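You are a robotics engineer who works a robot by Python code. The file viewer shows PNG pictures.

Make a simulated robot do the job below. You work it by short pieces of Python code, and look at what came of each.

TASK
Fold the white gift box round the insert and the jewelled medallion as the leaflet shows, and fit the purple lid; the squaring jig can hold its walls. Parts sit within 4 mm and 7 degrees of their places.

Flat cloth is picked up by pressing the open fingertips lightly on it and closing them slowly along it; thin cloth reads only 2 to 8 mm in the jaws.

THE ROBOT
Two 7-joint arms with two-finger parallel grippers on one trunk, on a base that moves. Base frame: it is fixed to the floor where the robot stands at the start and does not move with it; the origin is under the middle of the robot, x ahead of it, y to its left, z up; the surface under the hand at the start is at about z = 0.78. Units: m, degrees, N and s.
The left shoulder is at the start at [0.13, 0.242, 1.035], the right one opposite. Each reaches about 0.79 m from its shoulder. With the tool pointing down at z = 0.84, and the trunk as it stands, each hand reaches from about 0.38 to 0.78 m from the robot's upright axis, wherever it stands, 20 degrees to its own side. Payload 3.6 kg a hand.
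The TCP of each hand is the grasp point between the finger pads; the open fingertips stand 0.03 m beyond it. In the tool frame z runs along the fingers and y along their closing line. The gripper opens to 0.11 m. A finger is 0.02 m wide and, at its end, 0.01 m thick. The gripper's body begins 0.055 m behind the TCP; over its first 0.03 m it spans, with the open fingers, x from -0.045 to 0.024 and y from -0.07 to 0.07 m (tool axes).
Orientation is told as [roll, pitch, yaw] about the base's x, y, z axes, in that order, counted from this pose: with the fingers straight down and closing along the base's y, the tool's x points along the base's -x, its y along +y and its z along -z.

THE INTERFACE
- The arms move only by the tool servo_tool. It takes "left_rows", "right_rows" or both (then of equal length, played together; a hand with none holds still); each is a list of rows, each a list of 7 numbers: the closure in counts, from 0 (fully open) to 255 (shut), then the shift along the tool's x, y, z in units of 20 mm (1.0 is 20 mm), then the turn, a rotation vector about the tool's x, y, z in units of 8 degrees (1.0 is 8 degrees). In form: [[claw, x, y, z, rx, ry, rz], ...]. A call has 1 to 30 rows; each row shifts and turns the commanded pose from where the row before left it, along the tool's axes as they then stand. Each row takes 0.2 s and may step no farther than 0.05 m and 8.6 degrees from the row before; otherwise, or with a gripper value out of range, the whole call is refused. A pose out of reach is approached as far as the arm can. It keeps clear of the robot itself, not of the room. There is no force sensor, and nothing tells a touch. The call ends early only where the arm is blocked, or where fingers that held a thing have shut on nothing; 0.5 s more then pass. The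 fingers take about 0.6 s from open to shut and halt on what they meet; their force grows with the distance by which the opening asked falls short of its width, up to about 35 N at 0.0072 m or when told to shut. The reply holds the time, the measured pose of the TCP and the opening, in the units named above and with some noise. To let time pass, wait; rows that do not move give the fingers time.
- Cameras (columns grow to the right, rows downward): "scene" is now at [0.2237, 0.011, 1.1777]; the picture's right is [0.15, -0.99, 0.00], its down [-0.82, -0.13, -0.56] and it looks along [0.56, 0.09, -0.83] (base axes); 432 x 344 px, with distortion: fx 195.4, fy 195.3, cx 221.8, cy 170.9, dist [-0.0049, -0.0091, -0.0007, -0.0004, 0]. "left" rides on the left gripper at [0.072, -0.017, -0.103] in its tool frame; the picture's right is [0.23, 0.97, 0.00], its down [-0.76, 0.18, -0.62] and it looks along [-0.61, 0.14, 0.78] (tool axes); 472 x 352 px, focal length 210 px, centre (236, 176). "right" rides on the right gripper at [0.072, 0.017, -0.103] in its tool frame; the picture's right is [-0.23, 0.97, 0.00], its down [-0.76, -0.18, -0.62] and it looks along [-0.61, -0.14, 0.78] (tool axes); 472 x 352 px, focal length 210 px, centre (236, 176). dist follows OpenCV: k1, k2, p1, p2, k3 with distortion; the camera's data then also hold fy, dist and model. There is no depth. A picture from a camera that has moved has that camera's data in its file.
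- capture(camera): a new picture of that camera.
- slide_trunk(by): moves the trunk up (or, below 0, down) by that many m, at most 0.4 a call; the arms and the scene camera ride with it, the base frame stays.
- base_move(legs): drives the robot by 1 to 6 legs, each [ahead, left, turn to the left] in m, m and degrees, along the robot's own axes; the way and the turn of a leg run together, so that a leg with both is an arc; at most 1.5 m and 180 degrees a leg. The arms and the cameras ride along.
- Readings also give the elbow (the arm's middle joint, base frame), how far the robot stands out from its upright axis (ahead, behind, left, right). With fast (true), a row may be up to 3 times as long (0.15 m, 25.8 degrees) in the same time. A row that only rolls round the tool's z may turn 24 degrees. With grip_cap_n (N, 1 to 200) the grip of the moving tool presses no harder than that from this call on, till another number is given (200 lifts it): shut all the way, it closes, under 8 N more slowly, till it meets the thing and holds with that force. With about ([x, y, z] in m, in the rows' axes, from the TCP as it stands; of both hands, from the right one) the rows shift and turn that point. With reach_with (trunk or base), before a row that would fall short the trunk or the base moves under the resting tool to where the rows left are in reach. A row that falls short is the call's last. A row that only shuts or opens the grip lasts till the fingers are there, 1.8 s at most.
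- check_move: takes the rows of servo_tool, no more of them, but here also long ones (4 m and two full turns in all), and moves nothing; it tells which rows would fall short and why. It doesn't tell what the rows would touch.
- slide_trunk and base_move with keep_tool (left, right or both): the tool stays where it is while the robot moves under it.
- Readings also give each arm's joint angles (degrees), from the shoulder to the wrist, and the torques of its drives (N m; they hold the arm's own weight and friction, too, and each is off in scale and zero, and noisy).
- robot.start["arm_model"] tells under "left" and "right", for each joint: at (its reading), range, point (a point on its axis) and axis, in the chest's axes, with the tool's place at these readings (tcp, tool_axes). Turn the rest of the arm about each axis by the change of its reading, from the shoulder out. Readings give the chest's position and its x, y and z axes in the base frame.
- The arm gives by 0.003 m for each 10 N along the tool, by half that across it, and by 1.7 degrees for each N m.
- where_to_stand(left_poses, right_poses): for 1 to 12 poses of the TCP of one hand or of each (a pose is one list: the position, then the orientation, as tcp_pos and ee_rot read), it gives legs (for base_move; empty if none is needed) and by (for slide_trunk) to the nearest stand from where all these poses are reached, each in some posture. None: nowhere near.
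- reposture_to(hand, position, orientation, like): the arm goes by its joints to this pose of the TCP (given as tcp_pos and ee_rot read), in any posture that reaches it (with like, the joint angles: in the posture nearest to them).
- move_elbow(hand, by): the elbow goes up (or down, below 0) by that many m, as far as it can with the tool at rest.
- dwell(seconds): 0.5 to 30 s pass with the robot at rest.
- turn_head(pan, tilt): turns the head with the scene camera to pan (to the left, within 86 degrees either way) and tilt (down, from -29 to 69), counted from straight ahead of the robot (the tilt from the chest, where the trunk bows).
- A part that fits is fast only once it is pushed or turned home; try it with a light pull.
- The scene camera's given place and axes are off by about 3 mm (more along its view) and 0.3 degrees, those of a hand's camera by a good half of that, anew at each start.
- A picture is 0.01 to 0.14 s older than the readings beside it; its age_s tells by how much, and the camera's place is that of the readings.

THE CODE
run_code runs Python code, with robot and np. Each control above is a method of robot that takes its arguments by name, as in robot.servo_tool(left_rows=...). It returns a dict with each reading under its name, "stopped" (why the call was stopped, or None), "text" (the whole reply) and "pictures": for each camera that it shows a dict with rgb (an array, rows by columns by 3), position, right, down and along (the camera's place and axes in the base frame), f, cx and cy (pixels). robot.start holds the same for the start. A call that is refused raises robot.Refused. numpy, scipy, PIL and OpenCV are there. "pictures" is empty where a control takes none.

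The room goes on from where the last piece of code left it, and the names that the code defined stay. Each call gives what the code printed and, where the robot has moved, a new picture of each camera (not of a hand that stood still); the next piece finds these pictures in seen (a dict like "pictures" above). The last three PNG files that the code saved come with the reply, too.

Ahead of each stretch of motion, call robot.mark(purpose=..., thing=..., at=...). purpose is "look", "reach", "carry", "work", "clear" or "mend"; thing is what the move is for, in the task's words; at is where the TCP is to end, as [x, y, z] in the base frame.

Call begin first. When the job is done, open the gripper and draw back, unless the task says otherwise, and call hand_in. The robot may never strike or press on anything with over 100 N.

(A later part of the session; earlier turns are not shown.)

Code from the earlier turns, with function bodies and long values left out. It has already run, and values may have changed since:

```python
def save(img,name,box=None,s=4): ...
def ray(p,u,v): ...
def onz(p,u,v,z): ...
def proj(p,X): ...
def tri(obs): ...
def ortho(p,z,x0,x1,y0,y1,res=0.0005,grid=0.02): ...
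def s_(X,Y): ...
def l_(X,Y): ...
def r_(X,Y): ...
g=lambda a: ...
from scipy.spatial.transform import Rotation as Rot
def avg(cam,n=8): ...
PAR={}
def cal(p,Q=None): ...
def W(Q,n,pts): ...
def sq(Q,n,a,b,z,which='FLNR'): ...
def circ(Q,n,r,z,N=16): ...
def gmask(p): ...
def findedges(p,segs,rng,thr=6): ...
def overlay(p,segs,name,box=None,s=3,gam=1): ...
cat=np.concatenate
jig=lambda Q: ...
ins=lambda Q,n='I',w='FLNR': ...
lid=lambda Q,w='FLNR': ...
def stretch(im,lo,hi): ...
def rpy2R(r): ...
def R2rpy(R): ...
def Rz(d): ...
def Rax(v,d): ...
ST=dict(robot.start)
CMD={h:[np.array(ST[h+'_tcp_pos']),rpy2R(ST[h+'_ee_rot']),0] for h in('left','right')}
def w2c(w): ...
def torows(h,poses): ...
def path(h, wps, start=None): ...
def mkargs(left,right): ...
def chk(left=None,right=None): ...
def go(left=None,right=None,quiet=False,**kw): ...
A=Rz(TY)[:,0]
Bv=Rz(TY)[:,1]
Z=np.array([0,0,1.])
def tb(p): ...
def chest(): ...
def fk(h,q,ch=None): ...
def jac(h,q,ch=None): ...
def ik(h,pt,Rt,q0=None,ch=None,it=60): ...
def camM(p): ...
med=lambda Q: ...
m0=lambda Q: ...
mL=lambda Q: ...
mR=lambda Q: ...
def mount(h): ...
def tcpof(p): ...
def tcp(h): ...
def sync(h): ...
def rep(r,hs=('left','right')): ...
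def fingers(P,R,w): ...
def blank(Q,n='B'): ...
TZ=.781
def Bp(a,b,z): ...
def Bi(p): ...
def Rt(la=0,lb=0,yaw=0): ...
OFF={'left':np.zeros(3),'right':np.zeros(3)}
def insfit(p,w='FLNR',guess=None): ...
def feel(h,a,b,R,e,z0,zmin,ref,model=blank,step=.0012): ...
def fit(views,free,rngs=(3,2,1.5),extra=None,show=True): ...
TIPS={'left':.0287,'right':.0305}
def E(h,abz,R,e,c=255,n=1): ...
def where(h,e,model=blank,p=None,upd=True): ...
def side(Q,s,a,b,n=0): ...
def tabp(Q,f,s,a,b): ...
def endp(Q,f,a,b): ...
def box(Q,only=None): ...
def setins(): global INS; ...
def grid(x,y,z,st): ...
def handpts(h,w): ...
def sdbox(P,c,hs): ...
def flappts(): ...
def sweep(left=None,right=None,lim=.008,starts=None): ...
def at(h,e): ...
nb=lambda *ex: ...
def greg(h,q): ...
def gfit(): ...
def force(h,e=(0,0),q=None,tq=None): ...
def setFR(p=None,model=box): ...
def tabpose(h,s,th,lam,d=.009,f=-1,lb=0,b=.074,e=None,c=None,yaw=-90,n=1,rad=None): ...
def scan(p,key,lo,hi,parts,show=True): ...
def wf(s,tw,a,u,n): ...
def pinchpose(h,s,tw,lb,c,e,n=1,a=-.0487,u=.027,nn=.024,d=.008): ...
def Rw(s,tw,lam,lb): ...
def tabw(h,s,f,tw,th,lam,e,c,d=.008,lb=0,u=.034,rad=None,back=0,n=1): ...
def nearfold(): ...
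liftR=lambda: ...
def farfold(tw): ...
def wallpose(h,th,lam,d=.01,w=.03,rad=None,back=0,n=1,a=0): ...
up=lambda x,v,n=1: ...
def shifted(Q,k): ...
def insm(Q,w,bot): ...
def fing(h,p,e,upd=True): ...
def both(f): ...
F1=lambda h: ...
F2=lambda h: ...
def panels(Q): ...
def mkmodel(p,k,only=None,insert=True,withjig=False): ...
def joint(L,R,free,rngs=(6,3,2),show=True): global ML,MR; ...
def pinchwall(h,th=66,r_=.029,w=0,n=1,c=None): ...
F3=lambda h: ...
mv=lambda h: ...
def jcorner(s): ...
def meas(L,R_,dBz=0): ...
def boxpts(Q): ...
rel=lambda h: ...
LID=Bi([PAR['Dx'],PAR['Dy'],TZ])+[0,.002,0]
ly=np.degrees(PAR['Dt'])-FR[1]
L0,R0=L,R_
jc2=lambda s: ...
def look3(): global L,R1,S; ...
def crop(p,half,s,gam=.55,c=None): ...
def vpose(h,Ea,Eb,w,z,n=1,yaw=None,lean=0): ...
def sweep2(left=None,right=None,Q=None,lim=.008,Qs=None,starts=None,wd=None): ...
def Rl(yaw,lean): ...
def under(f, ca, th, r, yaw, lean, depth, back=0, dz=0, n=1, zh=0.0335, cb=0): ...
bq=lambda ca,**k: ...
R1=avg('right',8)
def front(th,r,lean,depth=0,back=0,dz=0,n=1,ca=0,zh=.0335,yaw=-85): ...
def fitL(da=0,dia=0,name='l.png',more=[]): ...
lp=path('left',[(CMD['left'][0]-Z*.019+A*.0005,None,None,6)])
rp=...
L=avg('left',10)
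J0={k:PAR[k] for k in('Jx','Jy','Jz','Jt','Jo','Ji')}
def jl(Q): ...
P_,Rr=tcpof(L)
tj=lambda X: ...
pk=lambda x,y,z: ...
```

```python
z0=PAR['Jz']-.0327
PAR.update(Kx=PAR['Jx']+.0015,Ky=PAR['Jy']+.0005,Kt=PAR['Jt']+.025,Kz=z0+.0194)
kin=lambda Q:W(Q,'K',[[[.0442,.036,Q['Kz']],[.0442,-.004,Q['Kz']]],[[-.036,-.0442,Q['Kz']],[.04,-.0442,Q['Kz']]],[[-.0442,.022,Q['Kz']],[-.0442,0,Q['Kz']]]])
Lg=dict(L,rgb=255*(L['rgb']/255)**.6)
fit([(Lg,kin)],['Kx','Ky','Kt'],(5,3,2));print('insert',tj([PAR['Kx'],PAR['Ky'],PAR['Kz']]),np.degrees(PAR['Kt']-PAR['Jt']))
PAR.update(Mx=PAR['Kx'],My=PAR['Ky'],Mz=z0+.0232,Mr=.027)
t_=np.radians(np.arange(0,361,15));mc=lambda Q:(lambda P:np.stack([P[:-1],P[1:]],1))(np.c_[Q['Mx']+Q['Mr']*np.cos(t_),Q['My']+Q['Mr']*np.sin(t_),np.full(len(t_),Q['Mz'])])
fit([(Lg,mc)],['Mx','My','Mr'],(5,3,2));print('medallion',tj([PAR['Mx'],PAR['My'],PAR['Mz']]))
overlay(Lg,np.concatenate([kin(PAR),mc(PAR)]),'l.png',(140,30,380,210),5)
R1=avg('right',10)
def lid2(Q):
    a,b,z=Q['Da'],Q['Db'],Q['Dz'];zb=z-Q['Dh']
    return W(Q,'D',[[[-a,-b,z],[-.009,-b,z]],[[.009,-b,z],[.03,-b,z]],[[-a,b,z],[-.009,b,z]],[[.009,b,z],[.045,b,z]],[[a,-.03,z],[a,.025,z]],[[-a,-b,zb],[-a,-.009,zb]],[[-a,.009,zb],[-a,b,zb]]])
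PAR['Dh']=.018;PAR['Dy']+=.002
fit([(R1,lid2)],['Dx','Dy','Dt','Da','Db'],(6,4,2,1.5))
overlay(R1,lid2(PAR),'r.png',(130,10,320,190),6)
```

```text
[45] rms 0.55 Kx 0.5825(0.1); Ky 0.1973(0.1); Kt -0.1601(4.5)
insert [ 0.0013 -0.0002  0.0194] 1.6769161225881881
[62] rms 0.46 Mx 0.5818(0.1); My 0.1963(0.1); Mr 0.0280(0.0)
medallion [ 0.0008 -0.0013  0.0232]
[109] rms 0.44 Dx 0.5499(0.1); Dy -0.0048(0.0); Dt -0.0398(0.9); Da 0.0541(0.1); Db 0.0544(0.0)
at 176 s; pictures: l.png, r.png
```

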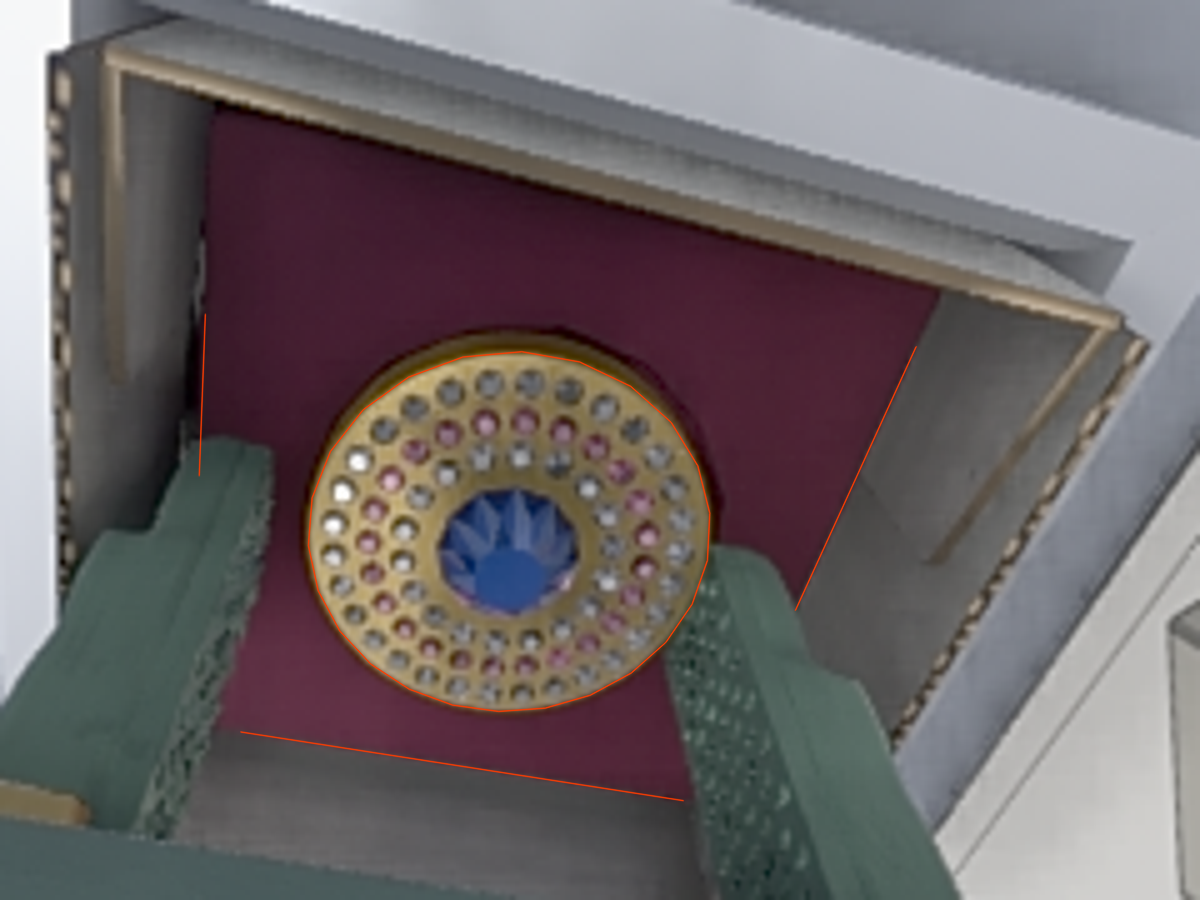

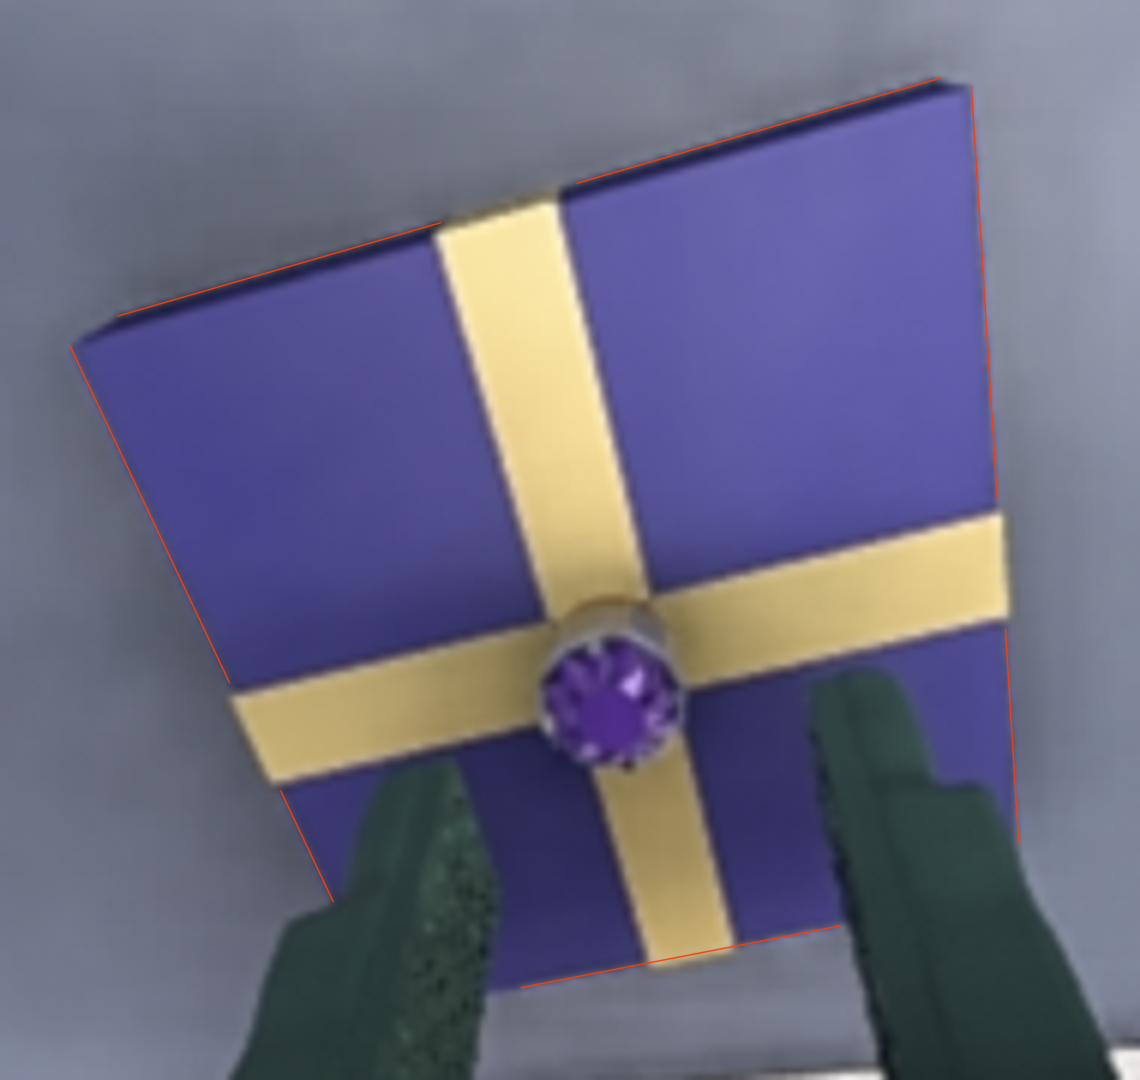

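```python
PAR.update(J0);PAR['Ji']=.0556
def campix(h,pose,pts):
    sg=-1 if h=='left' else 1;P_,Rr=pose[:2];c=P_+Rr@[.072,sg*.017,-.103]
    M=np.array([[-.23*sg,.97,0],[-.76,-.18*sg,-.62],[-.61,-.14*sg,.78]]);v=(np.array([Bp(*q) for q in pts])-c)@Rr@M.T
    return (210*v[:,:2]/v[:,2:]+[236,176]).round(0).astype(int).tolist(),Bi(c).round(3)
pts=[(-.054,.054,.05),(.054,.054,.05),(-.054,-.054,.05)]
for yaw,lb,pos in((-60,20,(-.02,.14,.05)),(-45,25,(-.02,.13,.05)),(-35,30,(-.02,.12,.05)),(-25,30,(-.02,.12,.05)),(-45,35,(-.03,.11,.05))):
    print(yaw,lb,campix('left',E('left',pos,Rt(0,lb,yaw),(0,0)),pts))
P_,Rr=tcpof(R1);print(Rr.T@(np.array([PAR['Dx'],PAR['Dy'],PAR['Dz']])-P_),R2rpy(Rr),np.degrees(PAR['Dt']))
def jr(Q):
    o,z=Q['Jo'],Q['Jz']
    return W(Q,'J',[[[-.06,-o,z],[o,-o,z]],[[o,-o,z],[o,-.04,z]],[[-.06,-o,z-.0327],[-.015,-o,z-.0327]],[[.015,-o,z-.0327],[.06,-o,z-.0327]],[[-.04,-Q['Ji'],z],[.055,-Q['Ji'],z]]])
fit([(R1,jr)],['Jx','Jy','Jt'],(5,3,2));overlay(R1,jr(PAR),'r.png',(340,0,472,190),6);JRq={k:PAR[k] for k in J0};PAR.update(J0)
for o in([(cal(R1),130+611/6-.5,10+713/6-.5),(cal(R0),70,188)],):print(tri(o))
save(R0['rgb'],'a.png',(40,155,110,215),10)
```

```text
-60 20 ([[150, 162], [235, 215], [120, 193]], array([-0.072,  0.236,  0.154]))
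-45 25 ([[147, 133], [219, 207], [101, 155]], array([-0.084,  0.221,  0.152]))
-35 30 ([[154, 112], [212, 201], [99, 124]], array([-0.09 ,  0.21 ,  0.149]))
-25 30 ([[154, 98], [198, 197], [86, 99]], array([-0.093,  0.199,  0.156]))
-45 35 ([[175, 129], [240, 205], [132, 142]], array([-0.094,  0.217,  0.135]))
[ 0.0018 -0.0028  0.0671] [ 0.1414  0.003  -2.7094] -2.279830781804014
[78] rms 0.69 Jx 0.5799(0.2); Jy 0.1984(0.1); Jt -0.1854(1.6)
(array([ 0.5502, -0.0047,  0.818 ]), [np.float64(0.00010200675635403267), np.float64(0.00010200675635414315)])
at 176 s; pictures: r.png, a.png
```

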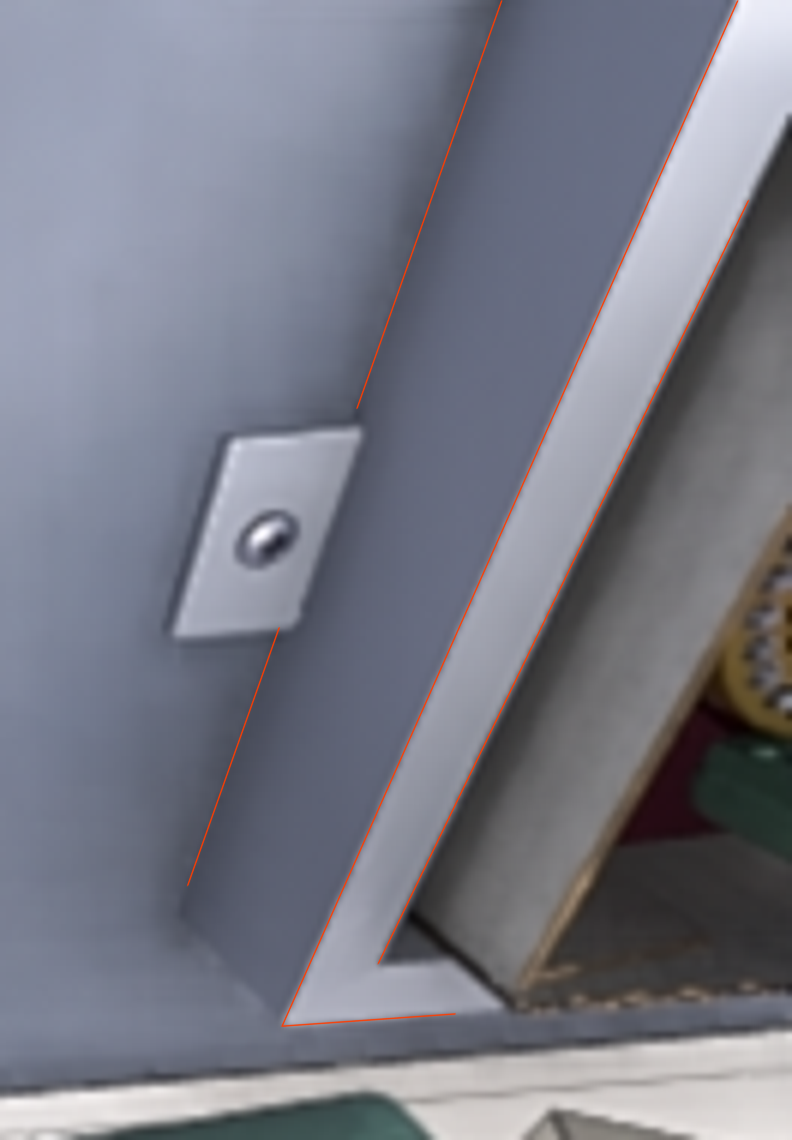

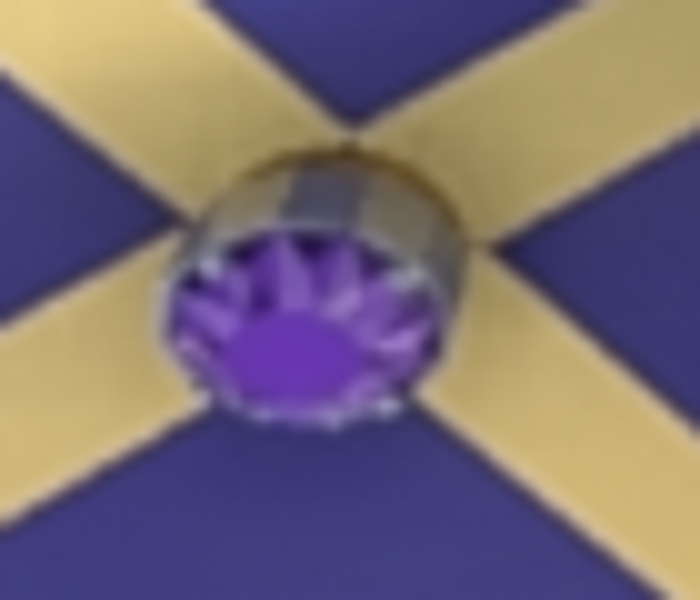

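```python
c=CMD['left'][0]
lp=path('left',[(c+Z*.003,None,None),(c+Z*.007+A*.0005,None,None),(c+Z*.018+A*.002,None,None),(c+Z*.048+A*.002+Bv*.004,None,None),
   E('left',(-.008,.065,.076),Rt(0,12,-72),(0,0),None,3),E('left',(-.02,.135,.056),Rt(0,27,-45),(0,0),None,4)])
Rr=CMD['right'][1];g_=CMD['right'][0]+Rr@[.0018,-.0045,.0355]
rp=path('right',[(g_+Z*.018,None,w2c(.036),3),(g_,None,w2c(.03),3)])
Q=dict(bq(0),Bz=TZ+.0016,wLt=1.54,wRt=1.54,wNt=1.52,wFt=1.52,FLt=1.57,FRt=1.57,NLt=1.57,NRt=1.57)
sweep2(lp,rp,Q);chk(lp,rp)
robot.mark(purpose='reach',thing='knob of the purple lid',at=list(map(float,g_)))
go(lp,rp)
L=avg('left',8);R1=avg('right',8);S=avg('scene',6)
def lid3(Q):
    a,b,z=Q['Da'],Q['Db'],0;zb=-Q['Dh']
    sg=np.array([[[-a,-b,z],[-.009,-b,z]],[[.009,-b,z],[.035,-b,z]],[[-a,b,z],[-.009,b,z]],[[.009,b,z],[.045,b,z]],[[-a,-b,zb],[-a,-.009,zb]],[[-a,.009,zb],[-a,b,zb]],[[a,.03,z],[a,.05,z]]])
    return sg@Rot.from_euler('xyz',[Q['Drt'],Q['Dpt'],Q['Dt']]).as_matrix().T+[Q['Dx'],Q['Dy'],Q['Dz']]
PAR.update(Drt=0,Dpt=0,Da=.0542,Db=.0542)
fit([(R1,lid3)],['Dx','Dy','Dz','Dt'],(6,4,2,1.5));P_,Rr=tcpof(R1);print(Rr.T@(np.array([PAR['Dx'],PAR['Dy'],PAR['Dz']])-P_))
overlay(R1,lid3(PAR),'r.png',(110,10,340,210),5);save(255*(L['rgb']/255)**.7,'l.png',(60,70,280,240),5);save(S['rgb'],'s.png',(170,95,260,175),9)
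```

```text
row 1 {'l-insert': 0.5, 'l-wN': 4.7, 'l-FR': 7.8, 'l-NR': 5.9}
row 2 {'l-insert': 2.5, 'l-wN': 5.0, 'l-FR': 7.9, 'l-NR': 6.5}
row 3 {'l-wN': 6.1, 'r-lid': 6.6}
row 4 {'r-lid': 3.1}
row 5 {'r-lid': 3.1}
row 6 {'r-lid': 1.0}
row 7 {'r-lid': 1.0}
row 8 {'r-lid': 1.0}
row 9 {'r-lid': 1.0}
row 10 {'r-lid': 1.0}
row 11 {'r-lid': 1.0}
swept 11
every row is in reach
left [0.5893 0.3478 0.8576] [-19.7 -19.  -52.8] w 0.06 err mm [ 0.9 -0.2 -3.9] rot err [-0.11 -0.27 -0.22] read-cam [ 0.7 -1.8  0.5] 
   q [85.1, 44.7, -58.7, 98.2, 125.9, -103.6, 36.2] tq [15.01, 2.87, 7.24, 1.85, 0.17, 0.22, 0.14]
right [ 0.5491 -0.007   0.8305] [ 0.2  0.1 -2.6] w 0.0302 err mm [-2.6 -0.4  0.5] rot err [ 0.16  0.09 -0.18] read-cam [ 2.9  0.5 -1.4] 
   q [114.8, 34.3, -102.5, 88.7, -113.9, 97.7, -164.7] tq [21.43, -0.52, 6.15, -1.32, 0.01, 0.0, -0.06]
[99] rms 0.52 Dx 0.5491(0.0); Dy -0.0044(0.0); Dz 0.7996(0.1); Dt -0.0444(0.9)
[0.0001 0.0025 0.031 ]
at 180 s; pictures: scene, right, left, r.png, l.png, s.png
```

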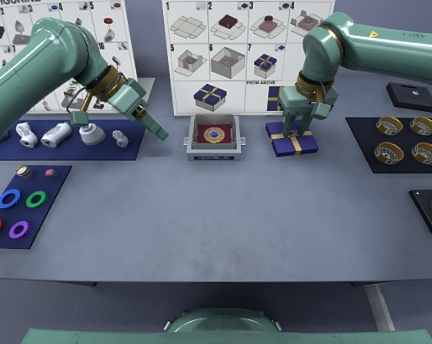

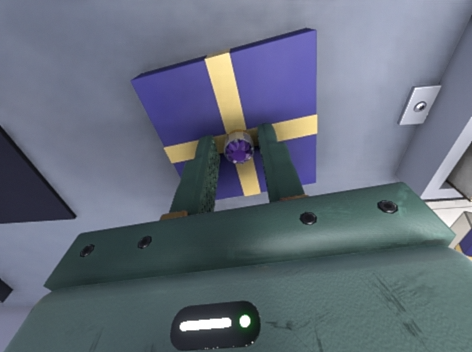

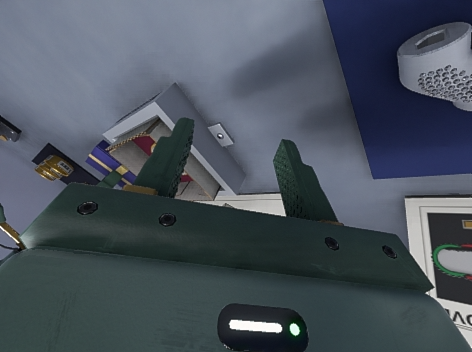

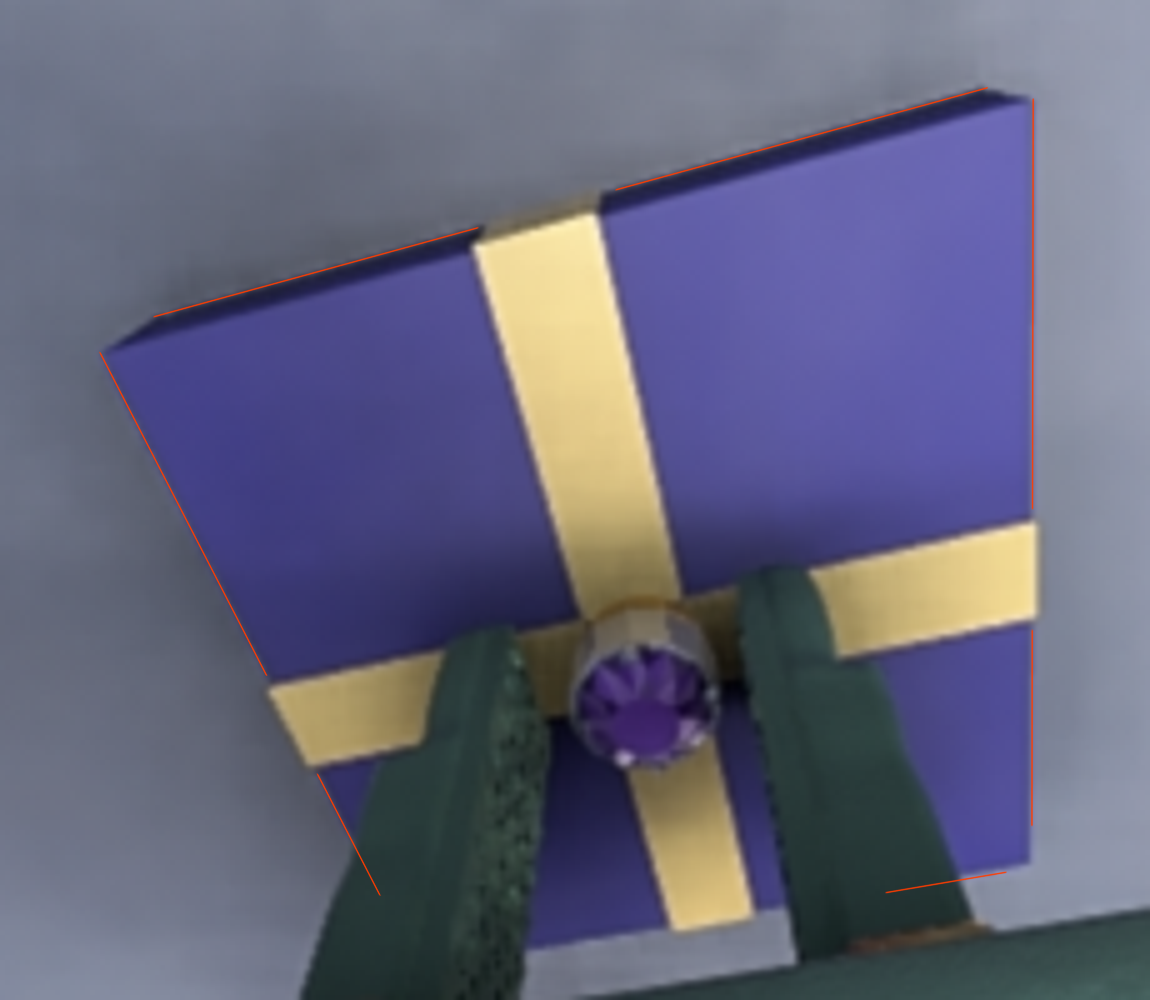

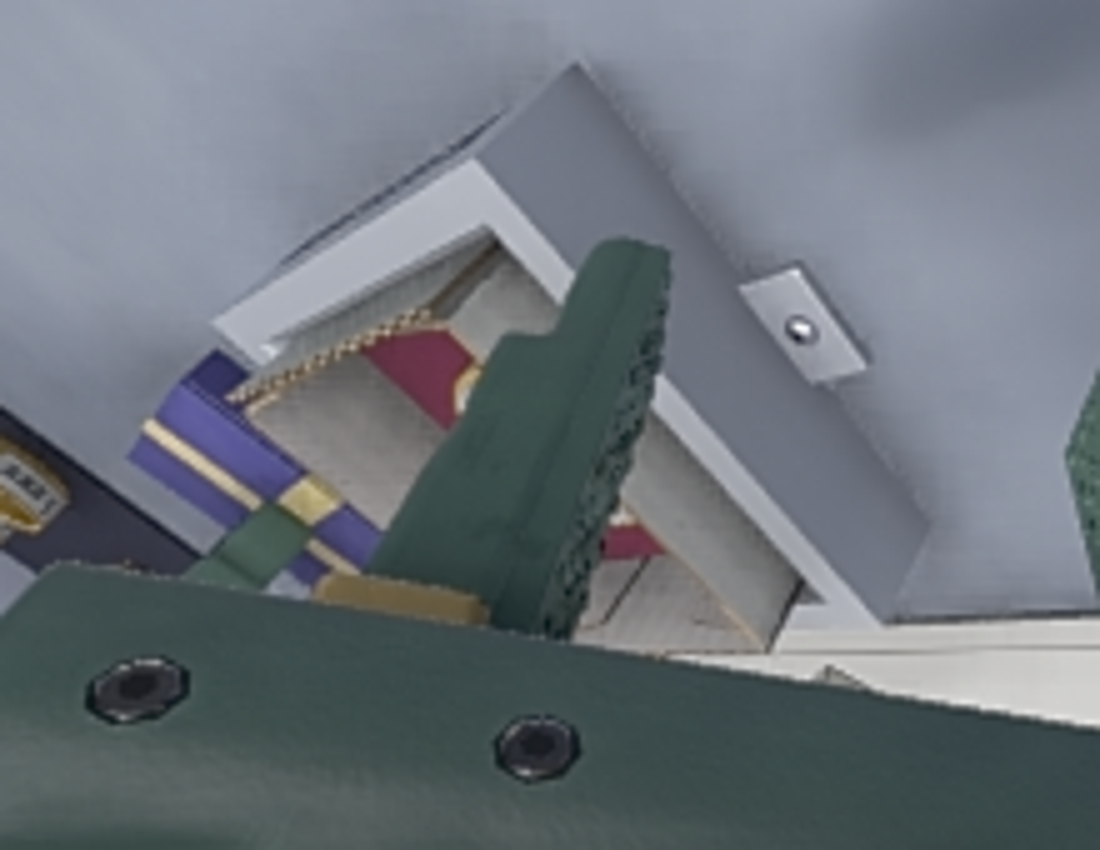

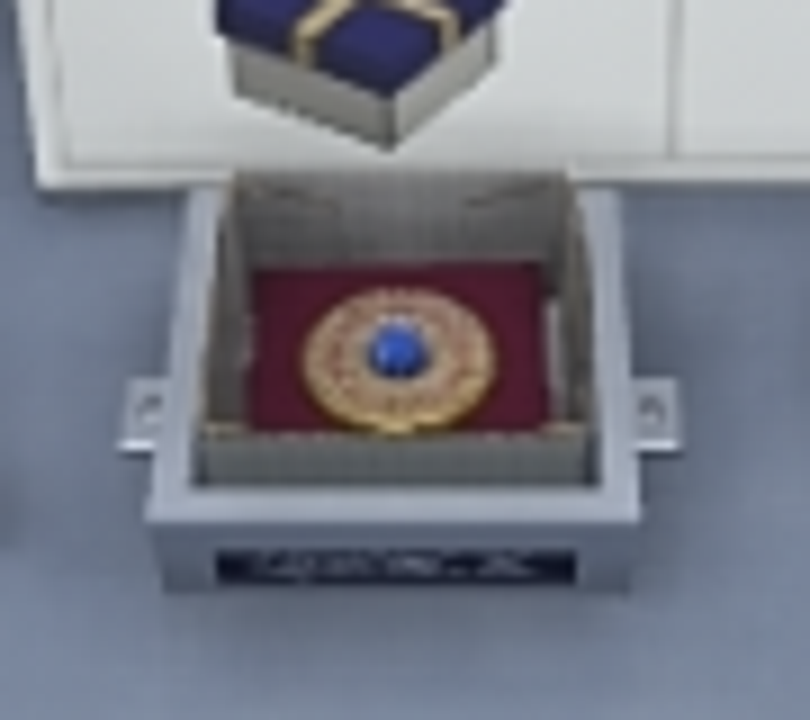

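```python
Sbox,Lbox=S,L
c=CMD['right'][0]+CMD['right'][1]@[0,.0005,0]
go(None,path('right',[(c,None,w2c(.006),4)]),grip_cap_n=18)
R1=avg('right',6);fit([(R1,lid3)],['Dx','Dy','Dz','Dt'],(6,4,2,1.5));P_,Rr=tcpof(R1);print(Rr.T@(np.array([PAR['Dx'],PAR['Dy'],PAR['Dz']])-P_),np.degrees(PAR['Dt'])-R2rpy(Rr)[2])
RG=R1
if ST['right_width']>.012:
    rp=path('right',[(c+Z*.008,None,None),(c+Z*.035+Bv*.012,Rt(0,0,ly-2),None,2),(c+Z*.064+Bv*.055-A*.005,Rt(0,0,ly-5),None,2),(c+Z*.066+Bv*.115-A*.008,Rt(0,0,0),None,2)])
    robot.mark(purpose='carry',thing='purple lid',at=list(map(float,Bp(0,0,.083))))
    go(None,rp)
R1=avg('right',8);save(255*(R1['rgb']/255)**.7,'r.png',(110,0,440,220),4)
```

```text
right [ 0.5491 -0.0069  0.8305] [ 0.1  0.2 -2.6] w 0.0188 err mm [-2.6 -0.9  0.5] rot err [ 0.16  0.18 -0.21] read-cam [ 2.8  0.4 -1.5] 
   q [114.8, 34.2, -102.5, 88.5, -113.8, 97.8, -164.8] tq [19.75, -0.7, 5.73, -1.6, -0.14, -0.12, -0.06]
[107] rms 0.44 Dx 0.5495(0.0); Dy -0.0053(0.0); Dz 0.7996(0.1); Dt -0.0445(0.8)
[-0.0004  0.0015  0.0309] 0.09227864679457953
right [0.5672 0.1076 0.8964] [  0.4   0.  -11.2] w 0.0188 err mm [ 1.8 -0.8  0.4] rot err [ 0.36 -0.03 -0.36] read-cam [ 0.3  1.2 -1.2] 
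   q [120.2, 17.7, -98.5, 81.0, -110.9, 105.1, -150.6] tq [21.94, 0.23, 6.41, -1.81, -0.01, -0.05, -0.04]
at 183 s; pictures: scene, right, r.png
```

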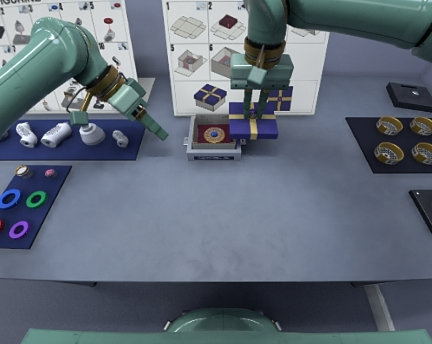

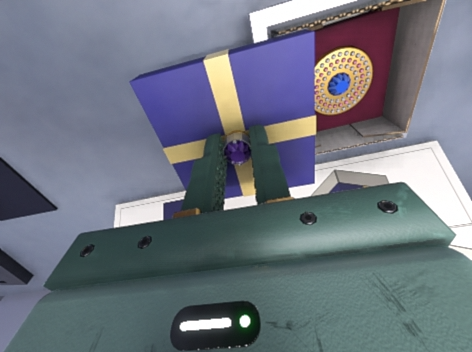

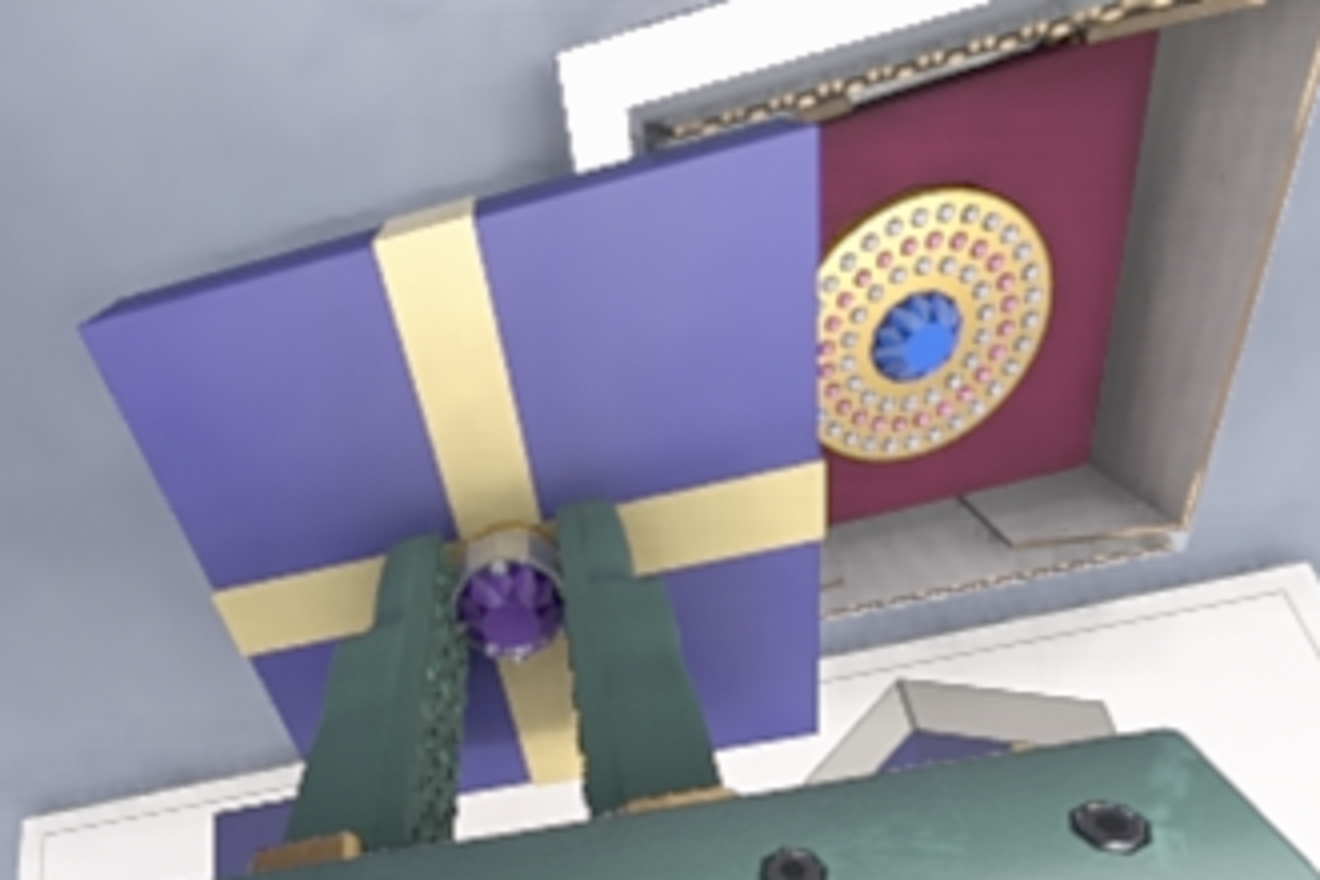

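```python
def lid3(Q):
    a,b,z=Q['Da'],Q['Db'],0;zb=-Q['Dh'];w=Q['Dw']
    sg=[[[-a,-b,z],[-.009,-b,z]],[[.009,-b,z],[.035,-b,z]],[[-a,b,z],[-.009,b,z]],[[.009,b,z],[.05,b,z]],[[-a,-b,zb],[-a,-.009,zb]],[[-a,.009,zb],[-a,b,zb]],[[a,.038,z],[a,.053,z]],[[a,-.018,z],[a,-.009,z]],
        [[-a,-b,z],[-a,-.009,z]],[[-a,.009,z],[-a,b,z]]]
    for s in(1,-1):sg+=[[[-a,s*w,z],[-.012,s*w,z]],[[s*w,-b,z],[s*w,-.03,z]],[[s*w,b,z],[s*w,.03,z]]]
    return np.array(sg)@Rot.from_euler('xyz',[Q['Drt'],Q['Dpt'],Q['Dt']]).as_matrix().T+[Q['Dx'],Q['Dy'],Q['Dz']]
PAR.update(Dw=.007,Dx=.5495,Dy=-.0053,Dz=.7996,Dt=-.0445,Drt=0,Dpt=0)
fit([(RG,lid3)],['Dx','Dy','Dz','Dt','Dw','Dh','Drt','Dpt'],(3,2,1.5))
TILT0=(PAR['Drt'],PAR['Dpt'])
def lidpose(): return np.array([PAR['Dx'],PAR['Dy'],PAR['Dz']]),Rot.from_euler('xyz',[PAR['Drt'],PAR['Dpt'],PAR['Dt']]).as_matrix()
P_,Rr=tcpof(RG);c_,Rd=lidpose();HOLD=[Rr.T@(c_-P_),Rr.T@Rd];HOLD0=list(HOLD)
def fitlid(p):
    P_,Rr=tcpof(p);PAR.update(zip(('Dx','Dy','Dz'),P_+Rr@HOLD[0]));PAR.update(zip(('Drt','Dpt','Dt'),Rot.from_matrix(Rr@HOLD[1]).as_euler('xyz')))
    fit([(p,lid3)],['Dx','Dy','Dz','Dt','Drt','Dpt'],(3,2,1.5));c_,Rd=lidpose();HOLD[:]=[Rr.T@(c_-P_),Rr.T@Rd]
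    print('in hand',HOLD[0],'turned in grip',np.degrees(Rot.from_matrix(HOLD0[1].T@HOLD[1]).as_rotvec()).round(2))
fitlid(R1)
def rim(Q):
    o,i,z,t=Q['Jo'],Q['Ji'],Q['Jz'],Q['Jz']+Q['Wz']
    return W(Q,'J',[[[-o,-o,z],[-o,-.04,z]],[[-o,-o,z],[-.048,-o,z]],[[-i,-i,z],[-i,.0,z]],[[Q['Wf'],-.04,t],[Q['Wf'],.045,t]],[[-.04,Q['Wl'],t],[.04,Q['Wl'],t]],[[-Q['Wn'],-.04,t],[-Q['Wn'],.02,t]]])
PAR.update(Wz=.017,Wf=.0525,Wl=.0513,Wn=.0525)
fit([(R1,lambda Q:rim(Q)[:3])],['Jx','Jy','Jt'],(6,4,2,1.5));fit([(R1,rim)],['Wf','Wl','Wn'],(3,2,1.5))
overlay(R1,np.concatenate([lid3(PAR),rim(PAR)]),'r.png',(110,0,450,220),4,.7)
print('jig',Bi([PAR['Jx'],PAR['Jy'],PAR['Jz']]),'lid rel jig',tj(lidpose()[0]),np.degrees([PAR['Drt'],PAR['Dpt'],PAR['Dt']-PAR['Jt']]))
```

```text
[233] rms 0.33 Dx 0.5495(0.0); Dy -0.0053(0.0); Dz 0.7996(0.1); Dt -0.0441(0.5); Dw 0.0072(0.0); Dh 0.0171(0.4); Drt 0.0005(1.6); Dpt 0.0076(1.9)
[231] rms 0.47 Dx 0.5679(0.0); Dy 0.1092(0.0); Dz 0.8653(0.1); Dt -0.1925(0.6); Drt 0.0048(1.6); Dpt 0.0054(1.6)
in hand [-0.0004  0.0015  0.0311] turned in grip [0.04 0.02 0.02]
[39] rms 0.46 Jx 0.5826(0.1); Jy 0.1988(0.2); Jt -0.1882(2.5)
[91] rms 0.66 Wf 0.0518(0.1); Wl 0.0524(0.1); Wn 0.0510(0.1)
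jig [0.0013 0.0005 0.0327] lid rel jig [ 0.0024 -0.0908  0.0842] [ 0.274   0.3085 -0.2507]
at 183 s; pictures: r.png
```

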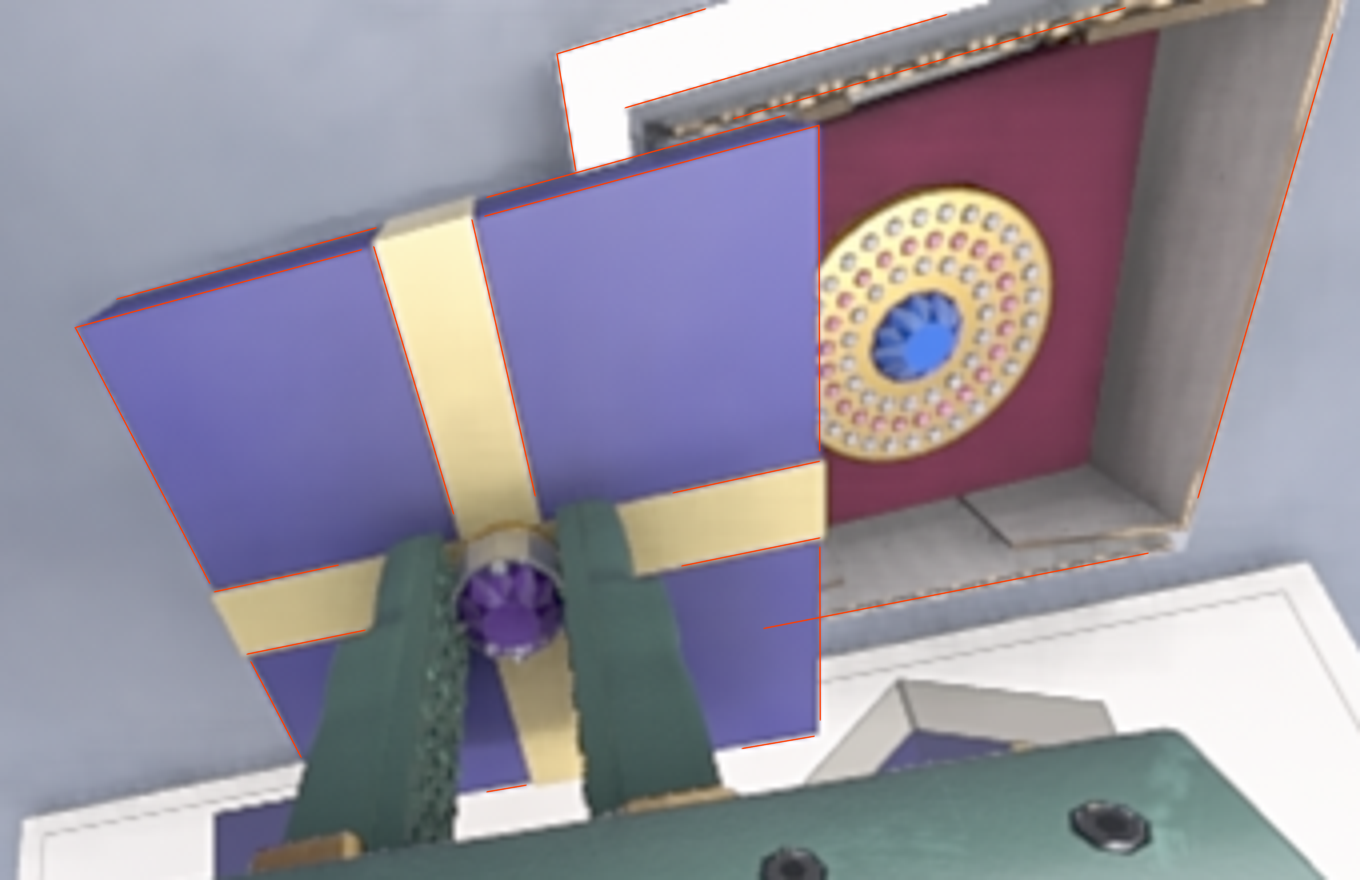

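```python
WT=.050
def lidmove(a,b,zb,pit,rol,n=1,fresh=True):
    # pose of the hand that brings the lid's mouth centre to (a,b,zb over the wall tops), from the last measurement
    c_,Rd,J,Jt,P0_,R0_,C0,RC0=MEAS
    Rn=Rz(np.degrees(Jt))@Rot.from_euler('xyz',[np.radians(rol)+TILT0[0],np.radians(pit)+TILT0[1]*.5,0]).as_matrix()
    cn=J+Rz(np.degrees(Jt))@[a,b,WT+zb]+Rn@[0,0,.018];D=Rn@Rd.T
    Pn=cn+D@(P0_-c_)
    return (C0+Pn-P0_,D@RC0,None,n)
def setmeas(p):
    global MEAS
    c_,Rd=lidpose();P_,Rr=tcpof(p);MEAS=(c_,Rd,np.array([PAR['Jx'],PAR['Jy'],PAR['Jz']-.0327]),PAR['Jt'],P_,Rr,CMD['right'][0].copy(),CMD['right'][1].copy())
    print('mouth rel jig',tj(c_-Rd@[0,0,.018])-[0,0,WT],'roll,pitch,yaw',np.degrees([PAR['Drt'],PAR['Dpt'],PAR['Dt']-PAR['Jt']]).round(2))
setmeas(R1)
rp=path('right',[lidmove(.002,-.015,.015,3,3,3),lidmove(.0025,-.0025,.010,4,4,2)])
chk(None,rp)
robot.mark(purpose='carry',thing='purple lid onto the white gift box',at=list(map(float,rp[-1][0])))
go(None,rp)
def jn(Q):
    o,i,z=Q['Jo'],Q['Ji'],Q['Jz']
    return W(Q,'J',[[[-o,-o,z],[-o,o,z]],[[-o,-o,z],[-.054,-o,z]],[[-o,o,z],[-.054,o,z]]])
def lookl():
    global L,S,R1
    R1=avg('right',8);L=avg('left',6);S=avg('scene',6);fitlid(R1)
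    fit([(R1,jn)],['Jx','Jy','Jt'],(6,4,2,1.5));setmeas(R1);print('F',force('right'))
    overlay(R1,np.concatenate([lid3(PAR),jn(PAR)]),'r.png',(110,0,350,210),4,.8);save(255*(L['rgb']/255)**.7,'l.png',(80,80,250,215),6);save(S['rgb'],'s.png',(170,85,260,170),9)
lookl()
```

```text
mouth rel jig [ 0.0023 -0.0907  0.0162] roll,pitch,yaw [ 0.27  0.31 -0.25]
every row is in reach
right [0.5863 0.1913 0.8925] [  3.9   4.1 -11. ] w 0.0188 err mm [1.5 0.1 3.1] rot err [ 0.18  0.18 -0.45] read-cam [ 0.6 -0.6 -2.6] 
   q [117.6, 3.2, -96.7, 64.1, -106.8, 105.7, -153.1] tq [22.61, 0.64, 5.58, -1.57, 0.12, 0.01, -0.03]
[215] rms 0.56 Dx 0.5852(0.0); Dy 0.1952(0.0); Dz 0.8617(0.1); Dt -0.1900(0.6); Drt 0.0670(1.6); Dpt 0.0795(1.7)
in hand [-0.0004  0.0015  0.0311] turned in grip [ 0.05  0.2  -0.01]
[31] rms 0.73 Jx 0.5817(0.1); Jy 0.1994(0.2); Jt -0.1888(1.7)
mouth rel jig [ 0.0028 -0.0023  0.0128] roll,pitch,yaw [ 3.84  4.55 -0.07]
F [ 0.  -0.4  0.2]
at 185 s; pictures: scene, right, r.png, l.png, s.png
```

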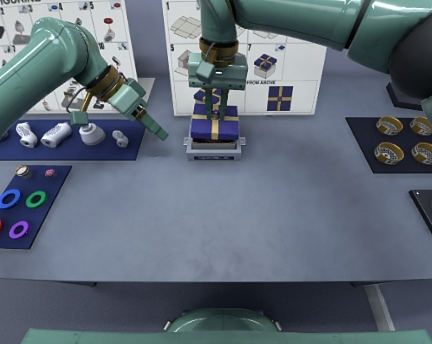

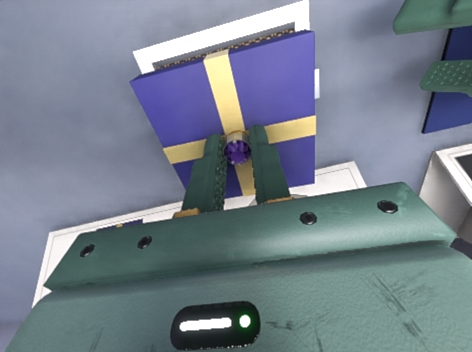

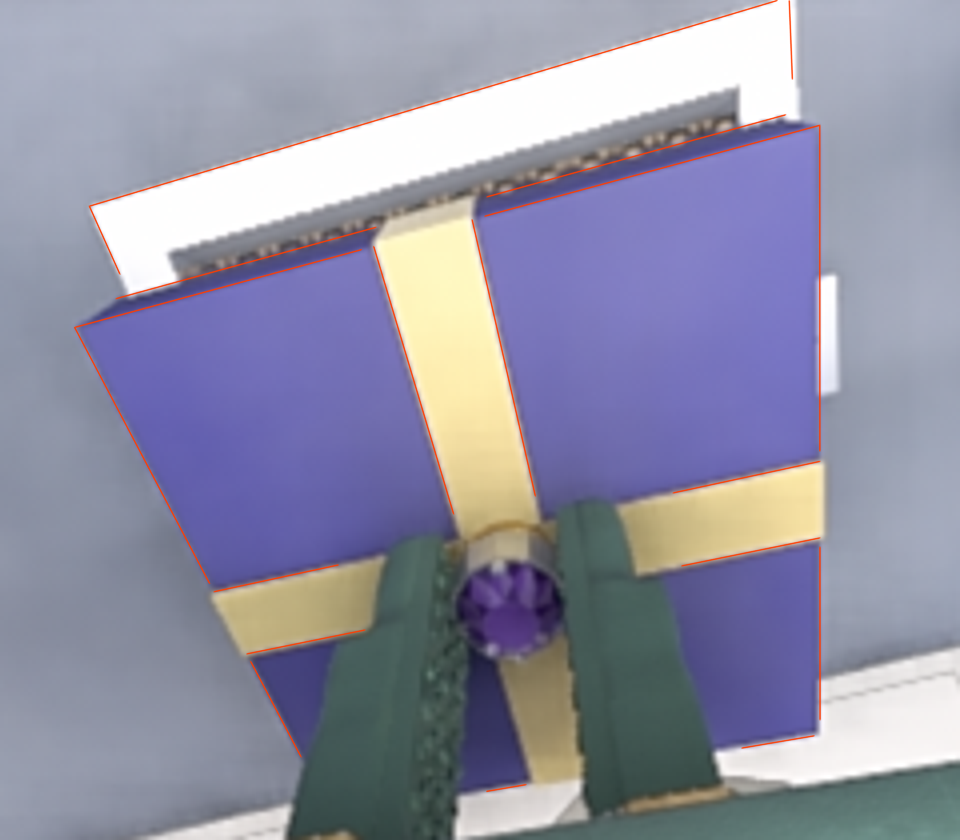

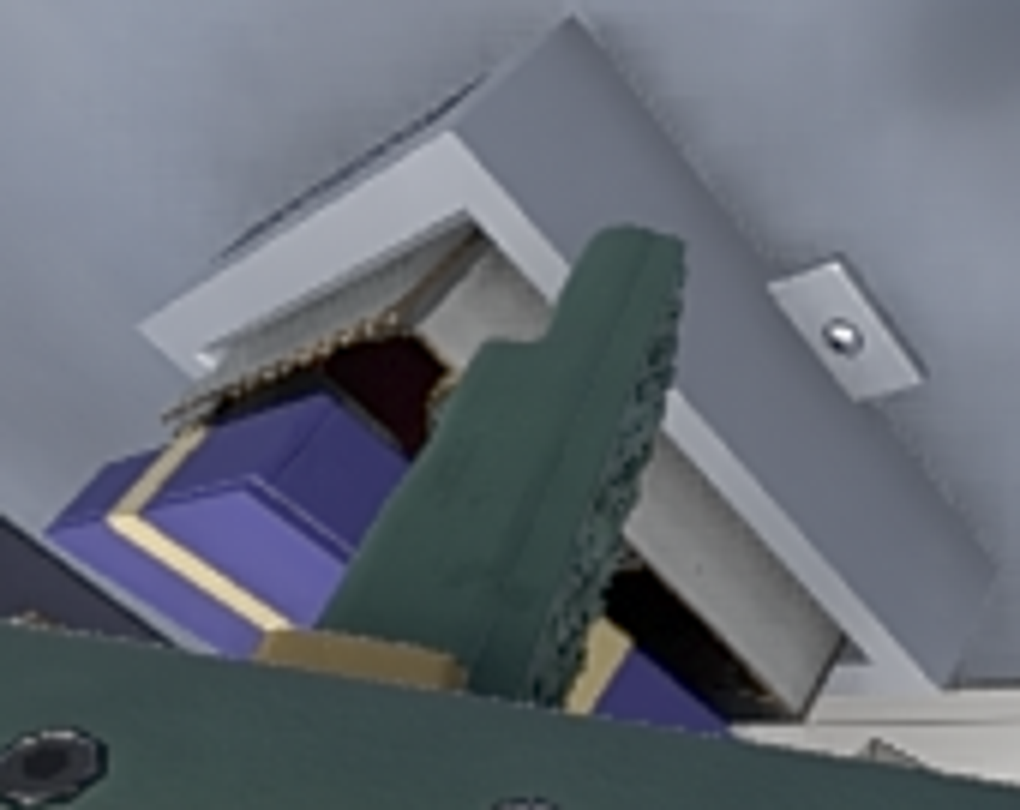

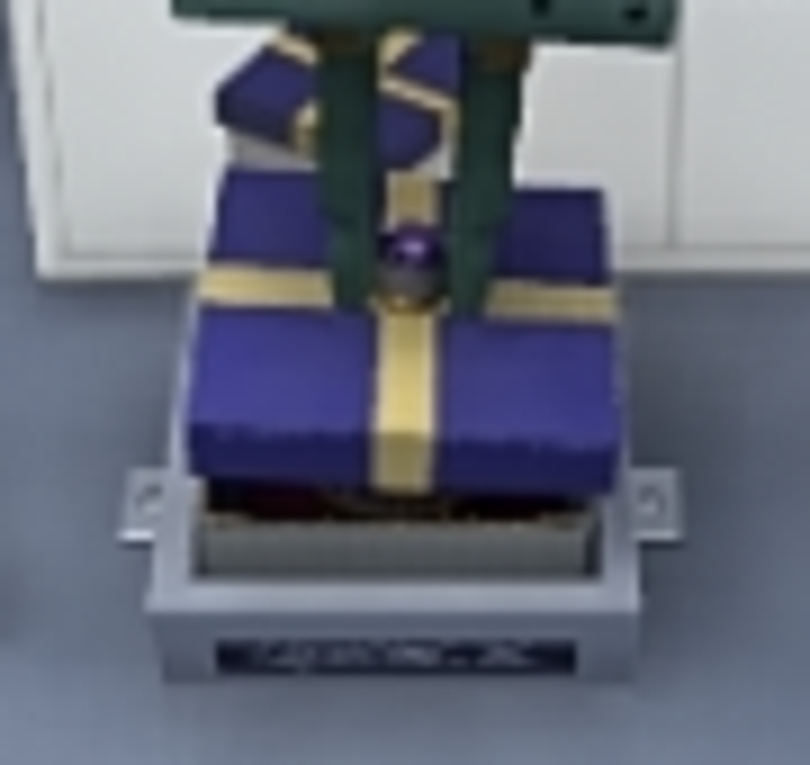

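```python
def jn(Q):
    o,i,z=Q['Jo']+.0002,Q['Ji']-.0002,Q['Jz']
    return W(Q,'J',[[[-o,-o,z],[-o,0,z]],[[-o,0,z],[-o,o-.008,z]],[[-o,-o,z],[-.052,-o,z]],[[-o+.003,o,z],[-.05,o,z]],[[-i,-i,z],[-i,0,z]],[[-i,0,z],[-i,i,z]]])
def jo(Q):return jn(Q)[:4]
PAR['Jz']+=.002;fit([(R1,jn)],['Jx','Jy','Jz','Jt'],(4,3,2,1.5));setmeas(R1)
overlay(R1,np.concatenate([lid3(PAR),jn(PAR)]),'r.png',(110,0,350,110),5,1.5)
JR_={k:PAR[k] for k in J0}
# the jig as the left and the scene camera see it
def jL(Q):
    o,i,z=Q['Jo'],Q['Ji'],Q['Jz']
    return W(Q,'J',[[[-o,-o,z],[-o,o,z]],[[-o,o,z],[-.04,o,z]],[[.0,o,z],[o,o,z]],[[-o,-o,z],[-.055,-o,z]],[[-i,-.03,z],[-i,i,z]],[[-i,i,z],[-.035,i,z]],[[-o,o,z],[-o,o,z-.032]],[[-o,o,z-.0327],[-.015,o,z-.0327]]])
PAR.update(J0);PAR['Ji']=.0556;fit([(Lbox,jL)],['Jx','Jy','Jz','Jt'],(5,3,2,1.5));JL_={k:PAR[k] for k in J0}
PAR.update(J0);PAR['Ji']=.0556;fit([(Sbox,lambda Q:cat([sq(Q,'J',Q['Jo'],Q['Jo'],Q['Jz'],'LNR'),sq(Q,'J',Q['Ji'],Q['Ji'],Q['Jz'],'N')]))],['Jx','Jy','Jt'],(3,2,1.5));JS_={k:PAR[k] for k in J0}
PAR.update(JR_)
def lidwire(Jq):
    a=.0542;q=[(-a,-a),(a,-a),(a,a),(-a,a),(-a,-a)];sg=[[[*q[i],z],[*q[i+1],z]] for i in range(4) for z in(0,-.018)]+[[[*q[i],0],[*q[i],-.018]] for i in range(4)]
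    c_,Rd=lidpose();X=np.array(sg)@Rd.T+c_-[PAR['Jx'],PAR['Jy'],PAR['Jz']]
    return X@Rz(np.degrees(Jq['Jt']-PAR['Jt'])).T+[Jq['Jx'],Jq['Jy'],Jq['Jz']]
def wallwire(Jq): return sq(dict(PAR,**Jq),'J',.0523,.0515,Jq['Jz']-.0327+WT,'LN')
overlay(L,cat([lidwire(JL_),wallwire(JL_),jL(dict(PAR,**JL_))]),'l.png',(80,80,250,215),6,.7);overlay(S,cat([lidwire(JS_),wallwire(JS_)]),'s.png',(170,85,260,170),9)
```

```text
[94] rms 0.68 Jx 0.5819(0.0); Jy 0.1998(0.1); Jz 0.8143(0.2); Jt -0.1884(1.0)
mouth rel jig [ 0.0027 -0.0027  0.0122] roll,pitch,yaw [ 3.84  4.55 -0.09]
[88] rms 0.5 Jx 0.5802(0.1); Jy 0.1988(0.5); Jz 0.8145(0.4); Jt -0.1908(1.5)
[57] rms 0.51 Jx 0.5822(0.2); Jy 0.1973(0.2); Jt -0.1888(5.2)
at 185 s; pictures: r.png, l.png, s.png
```

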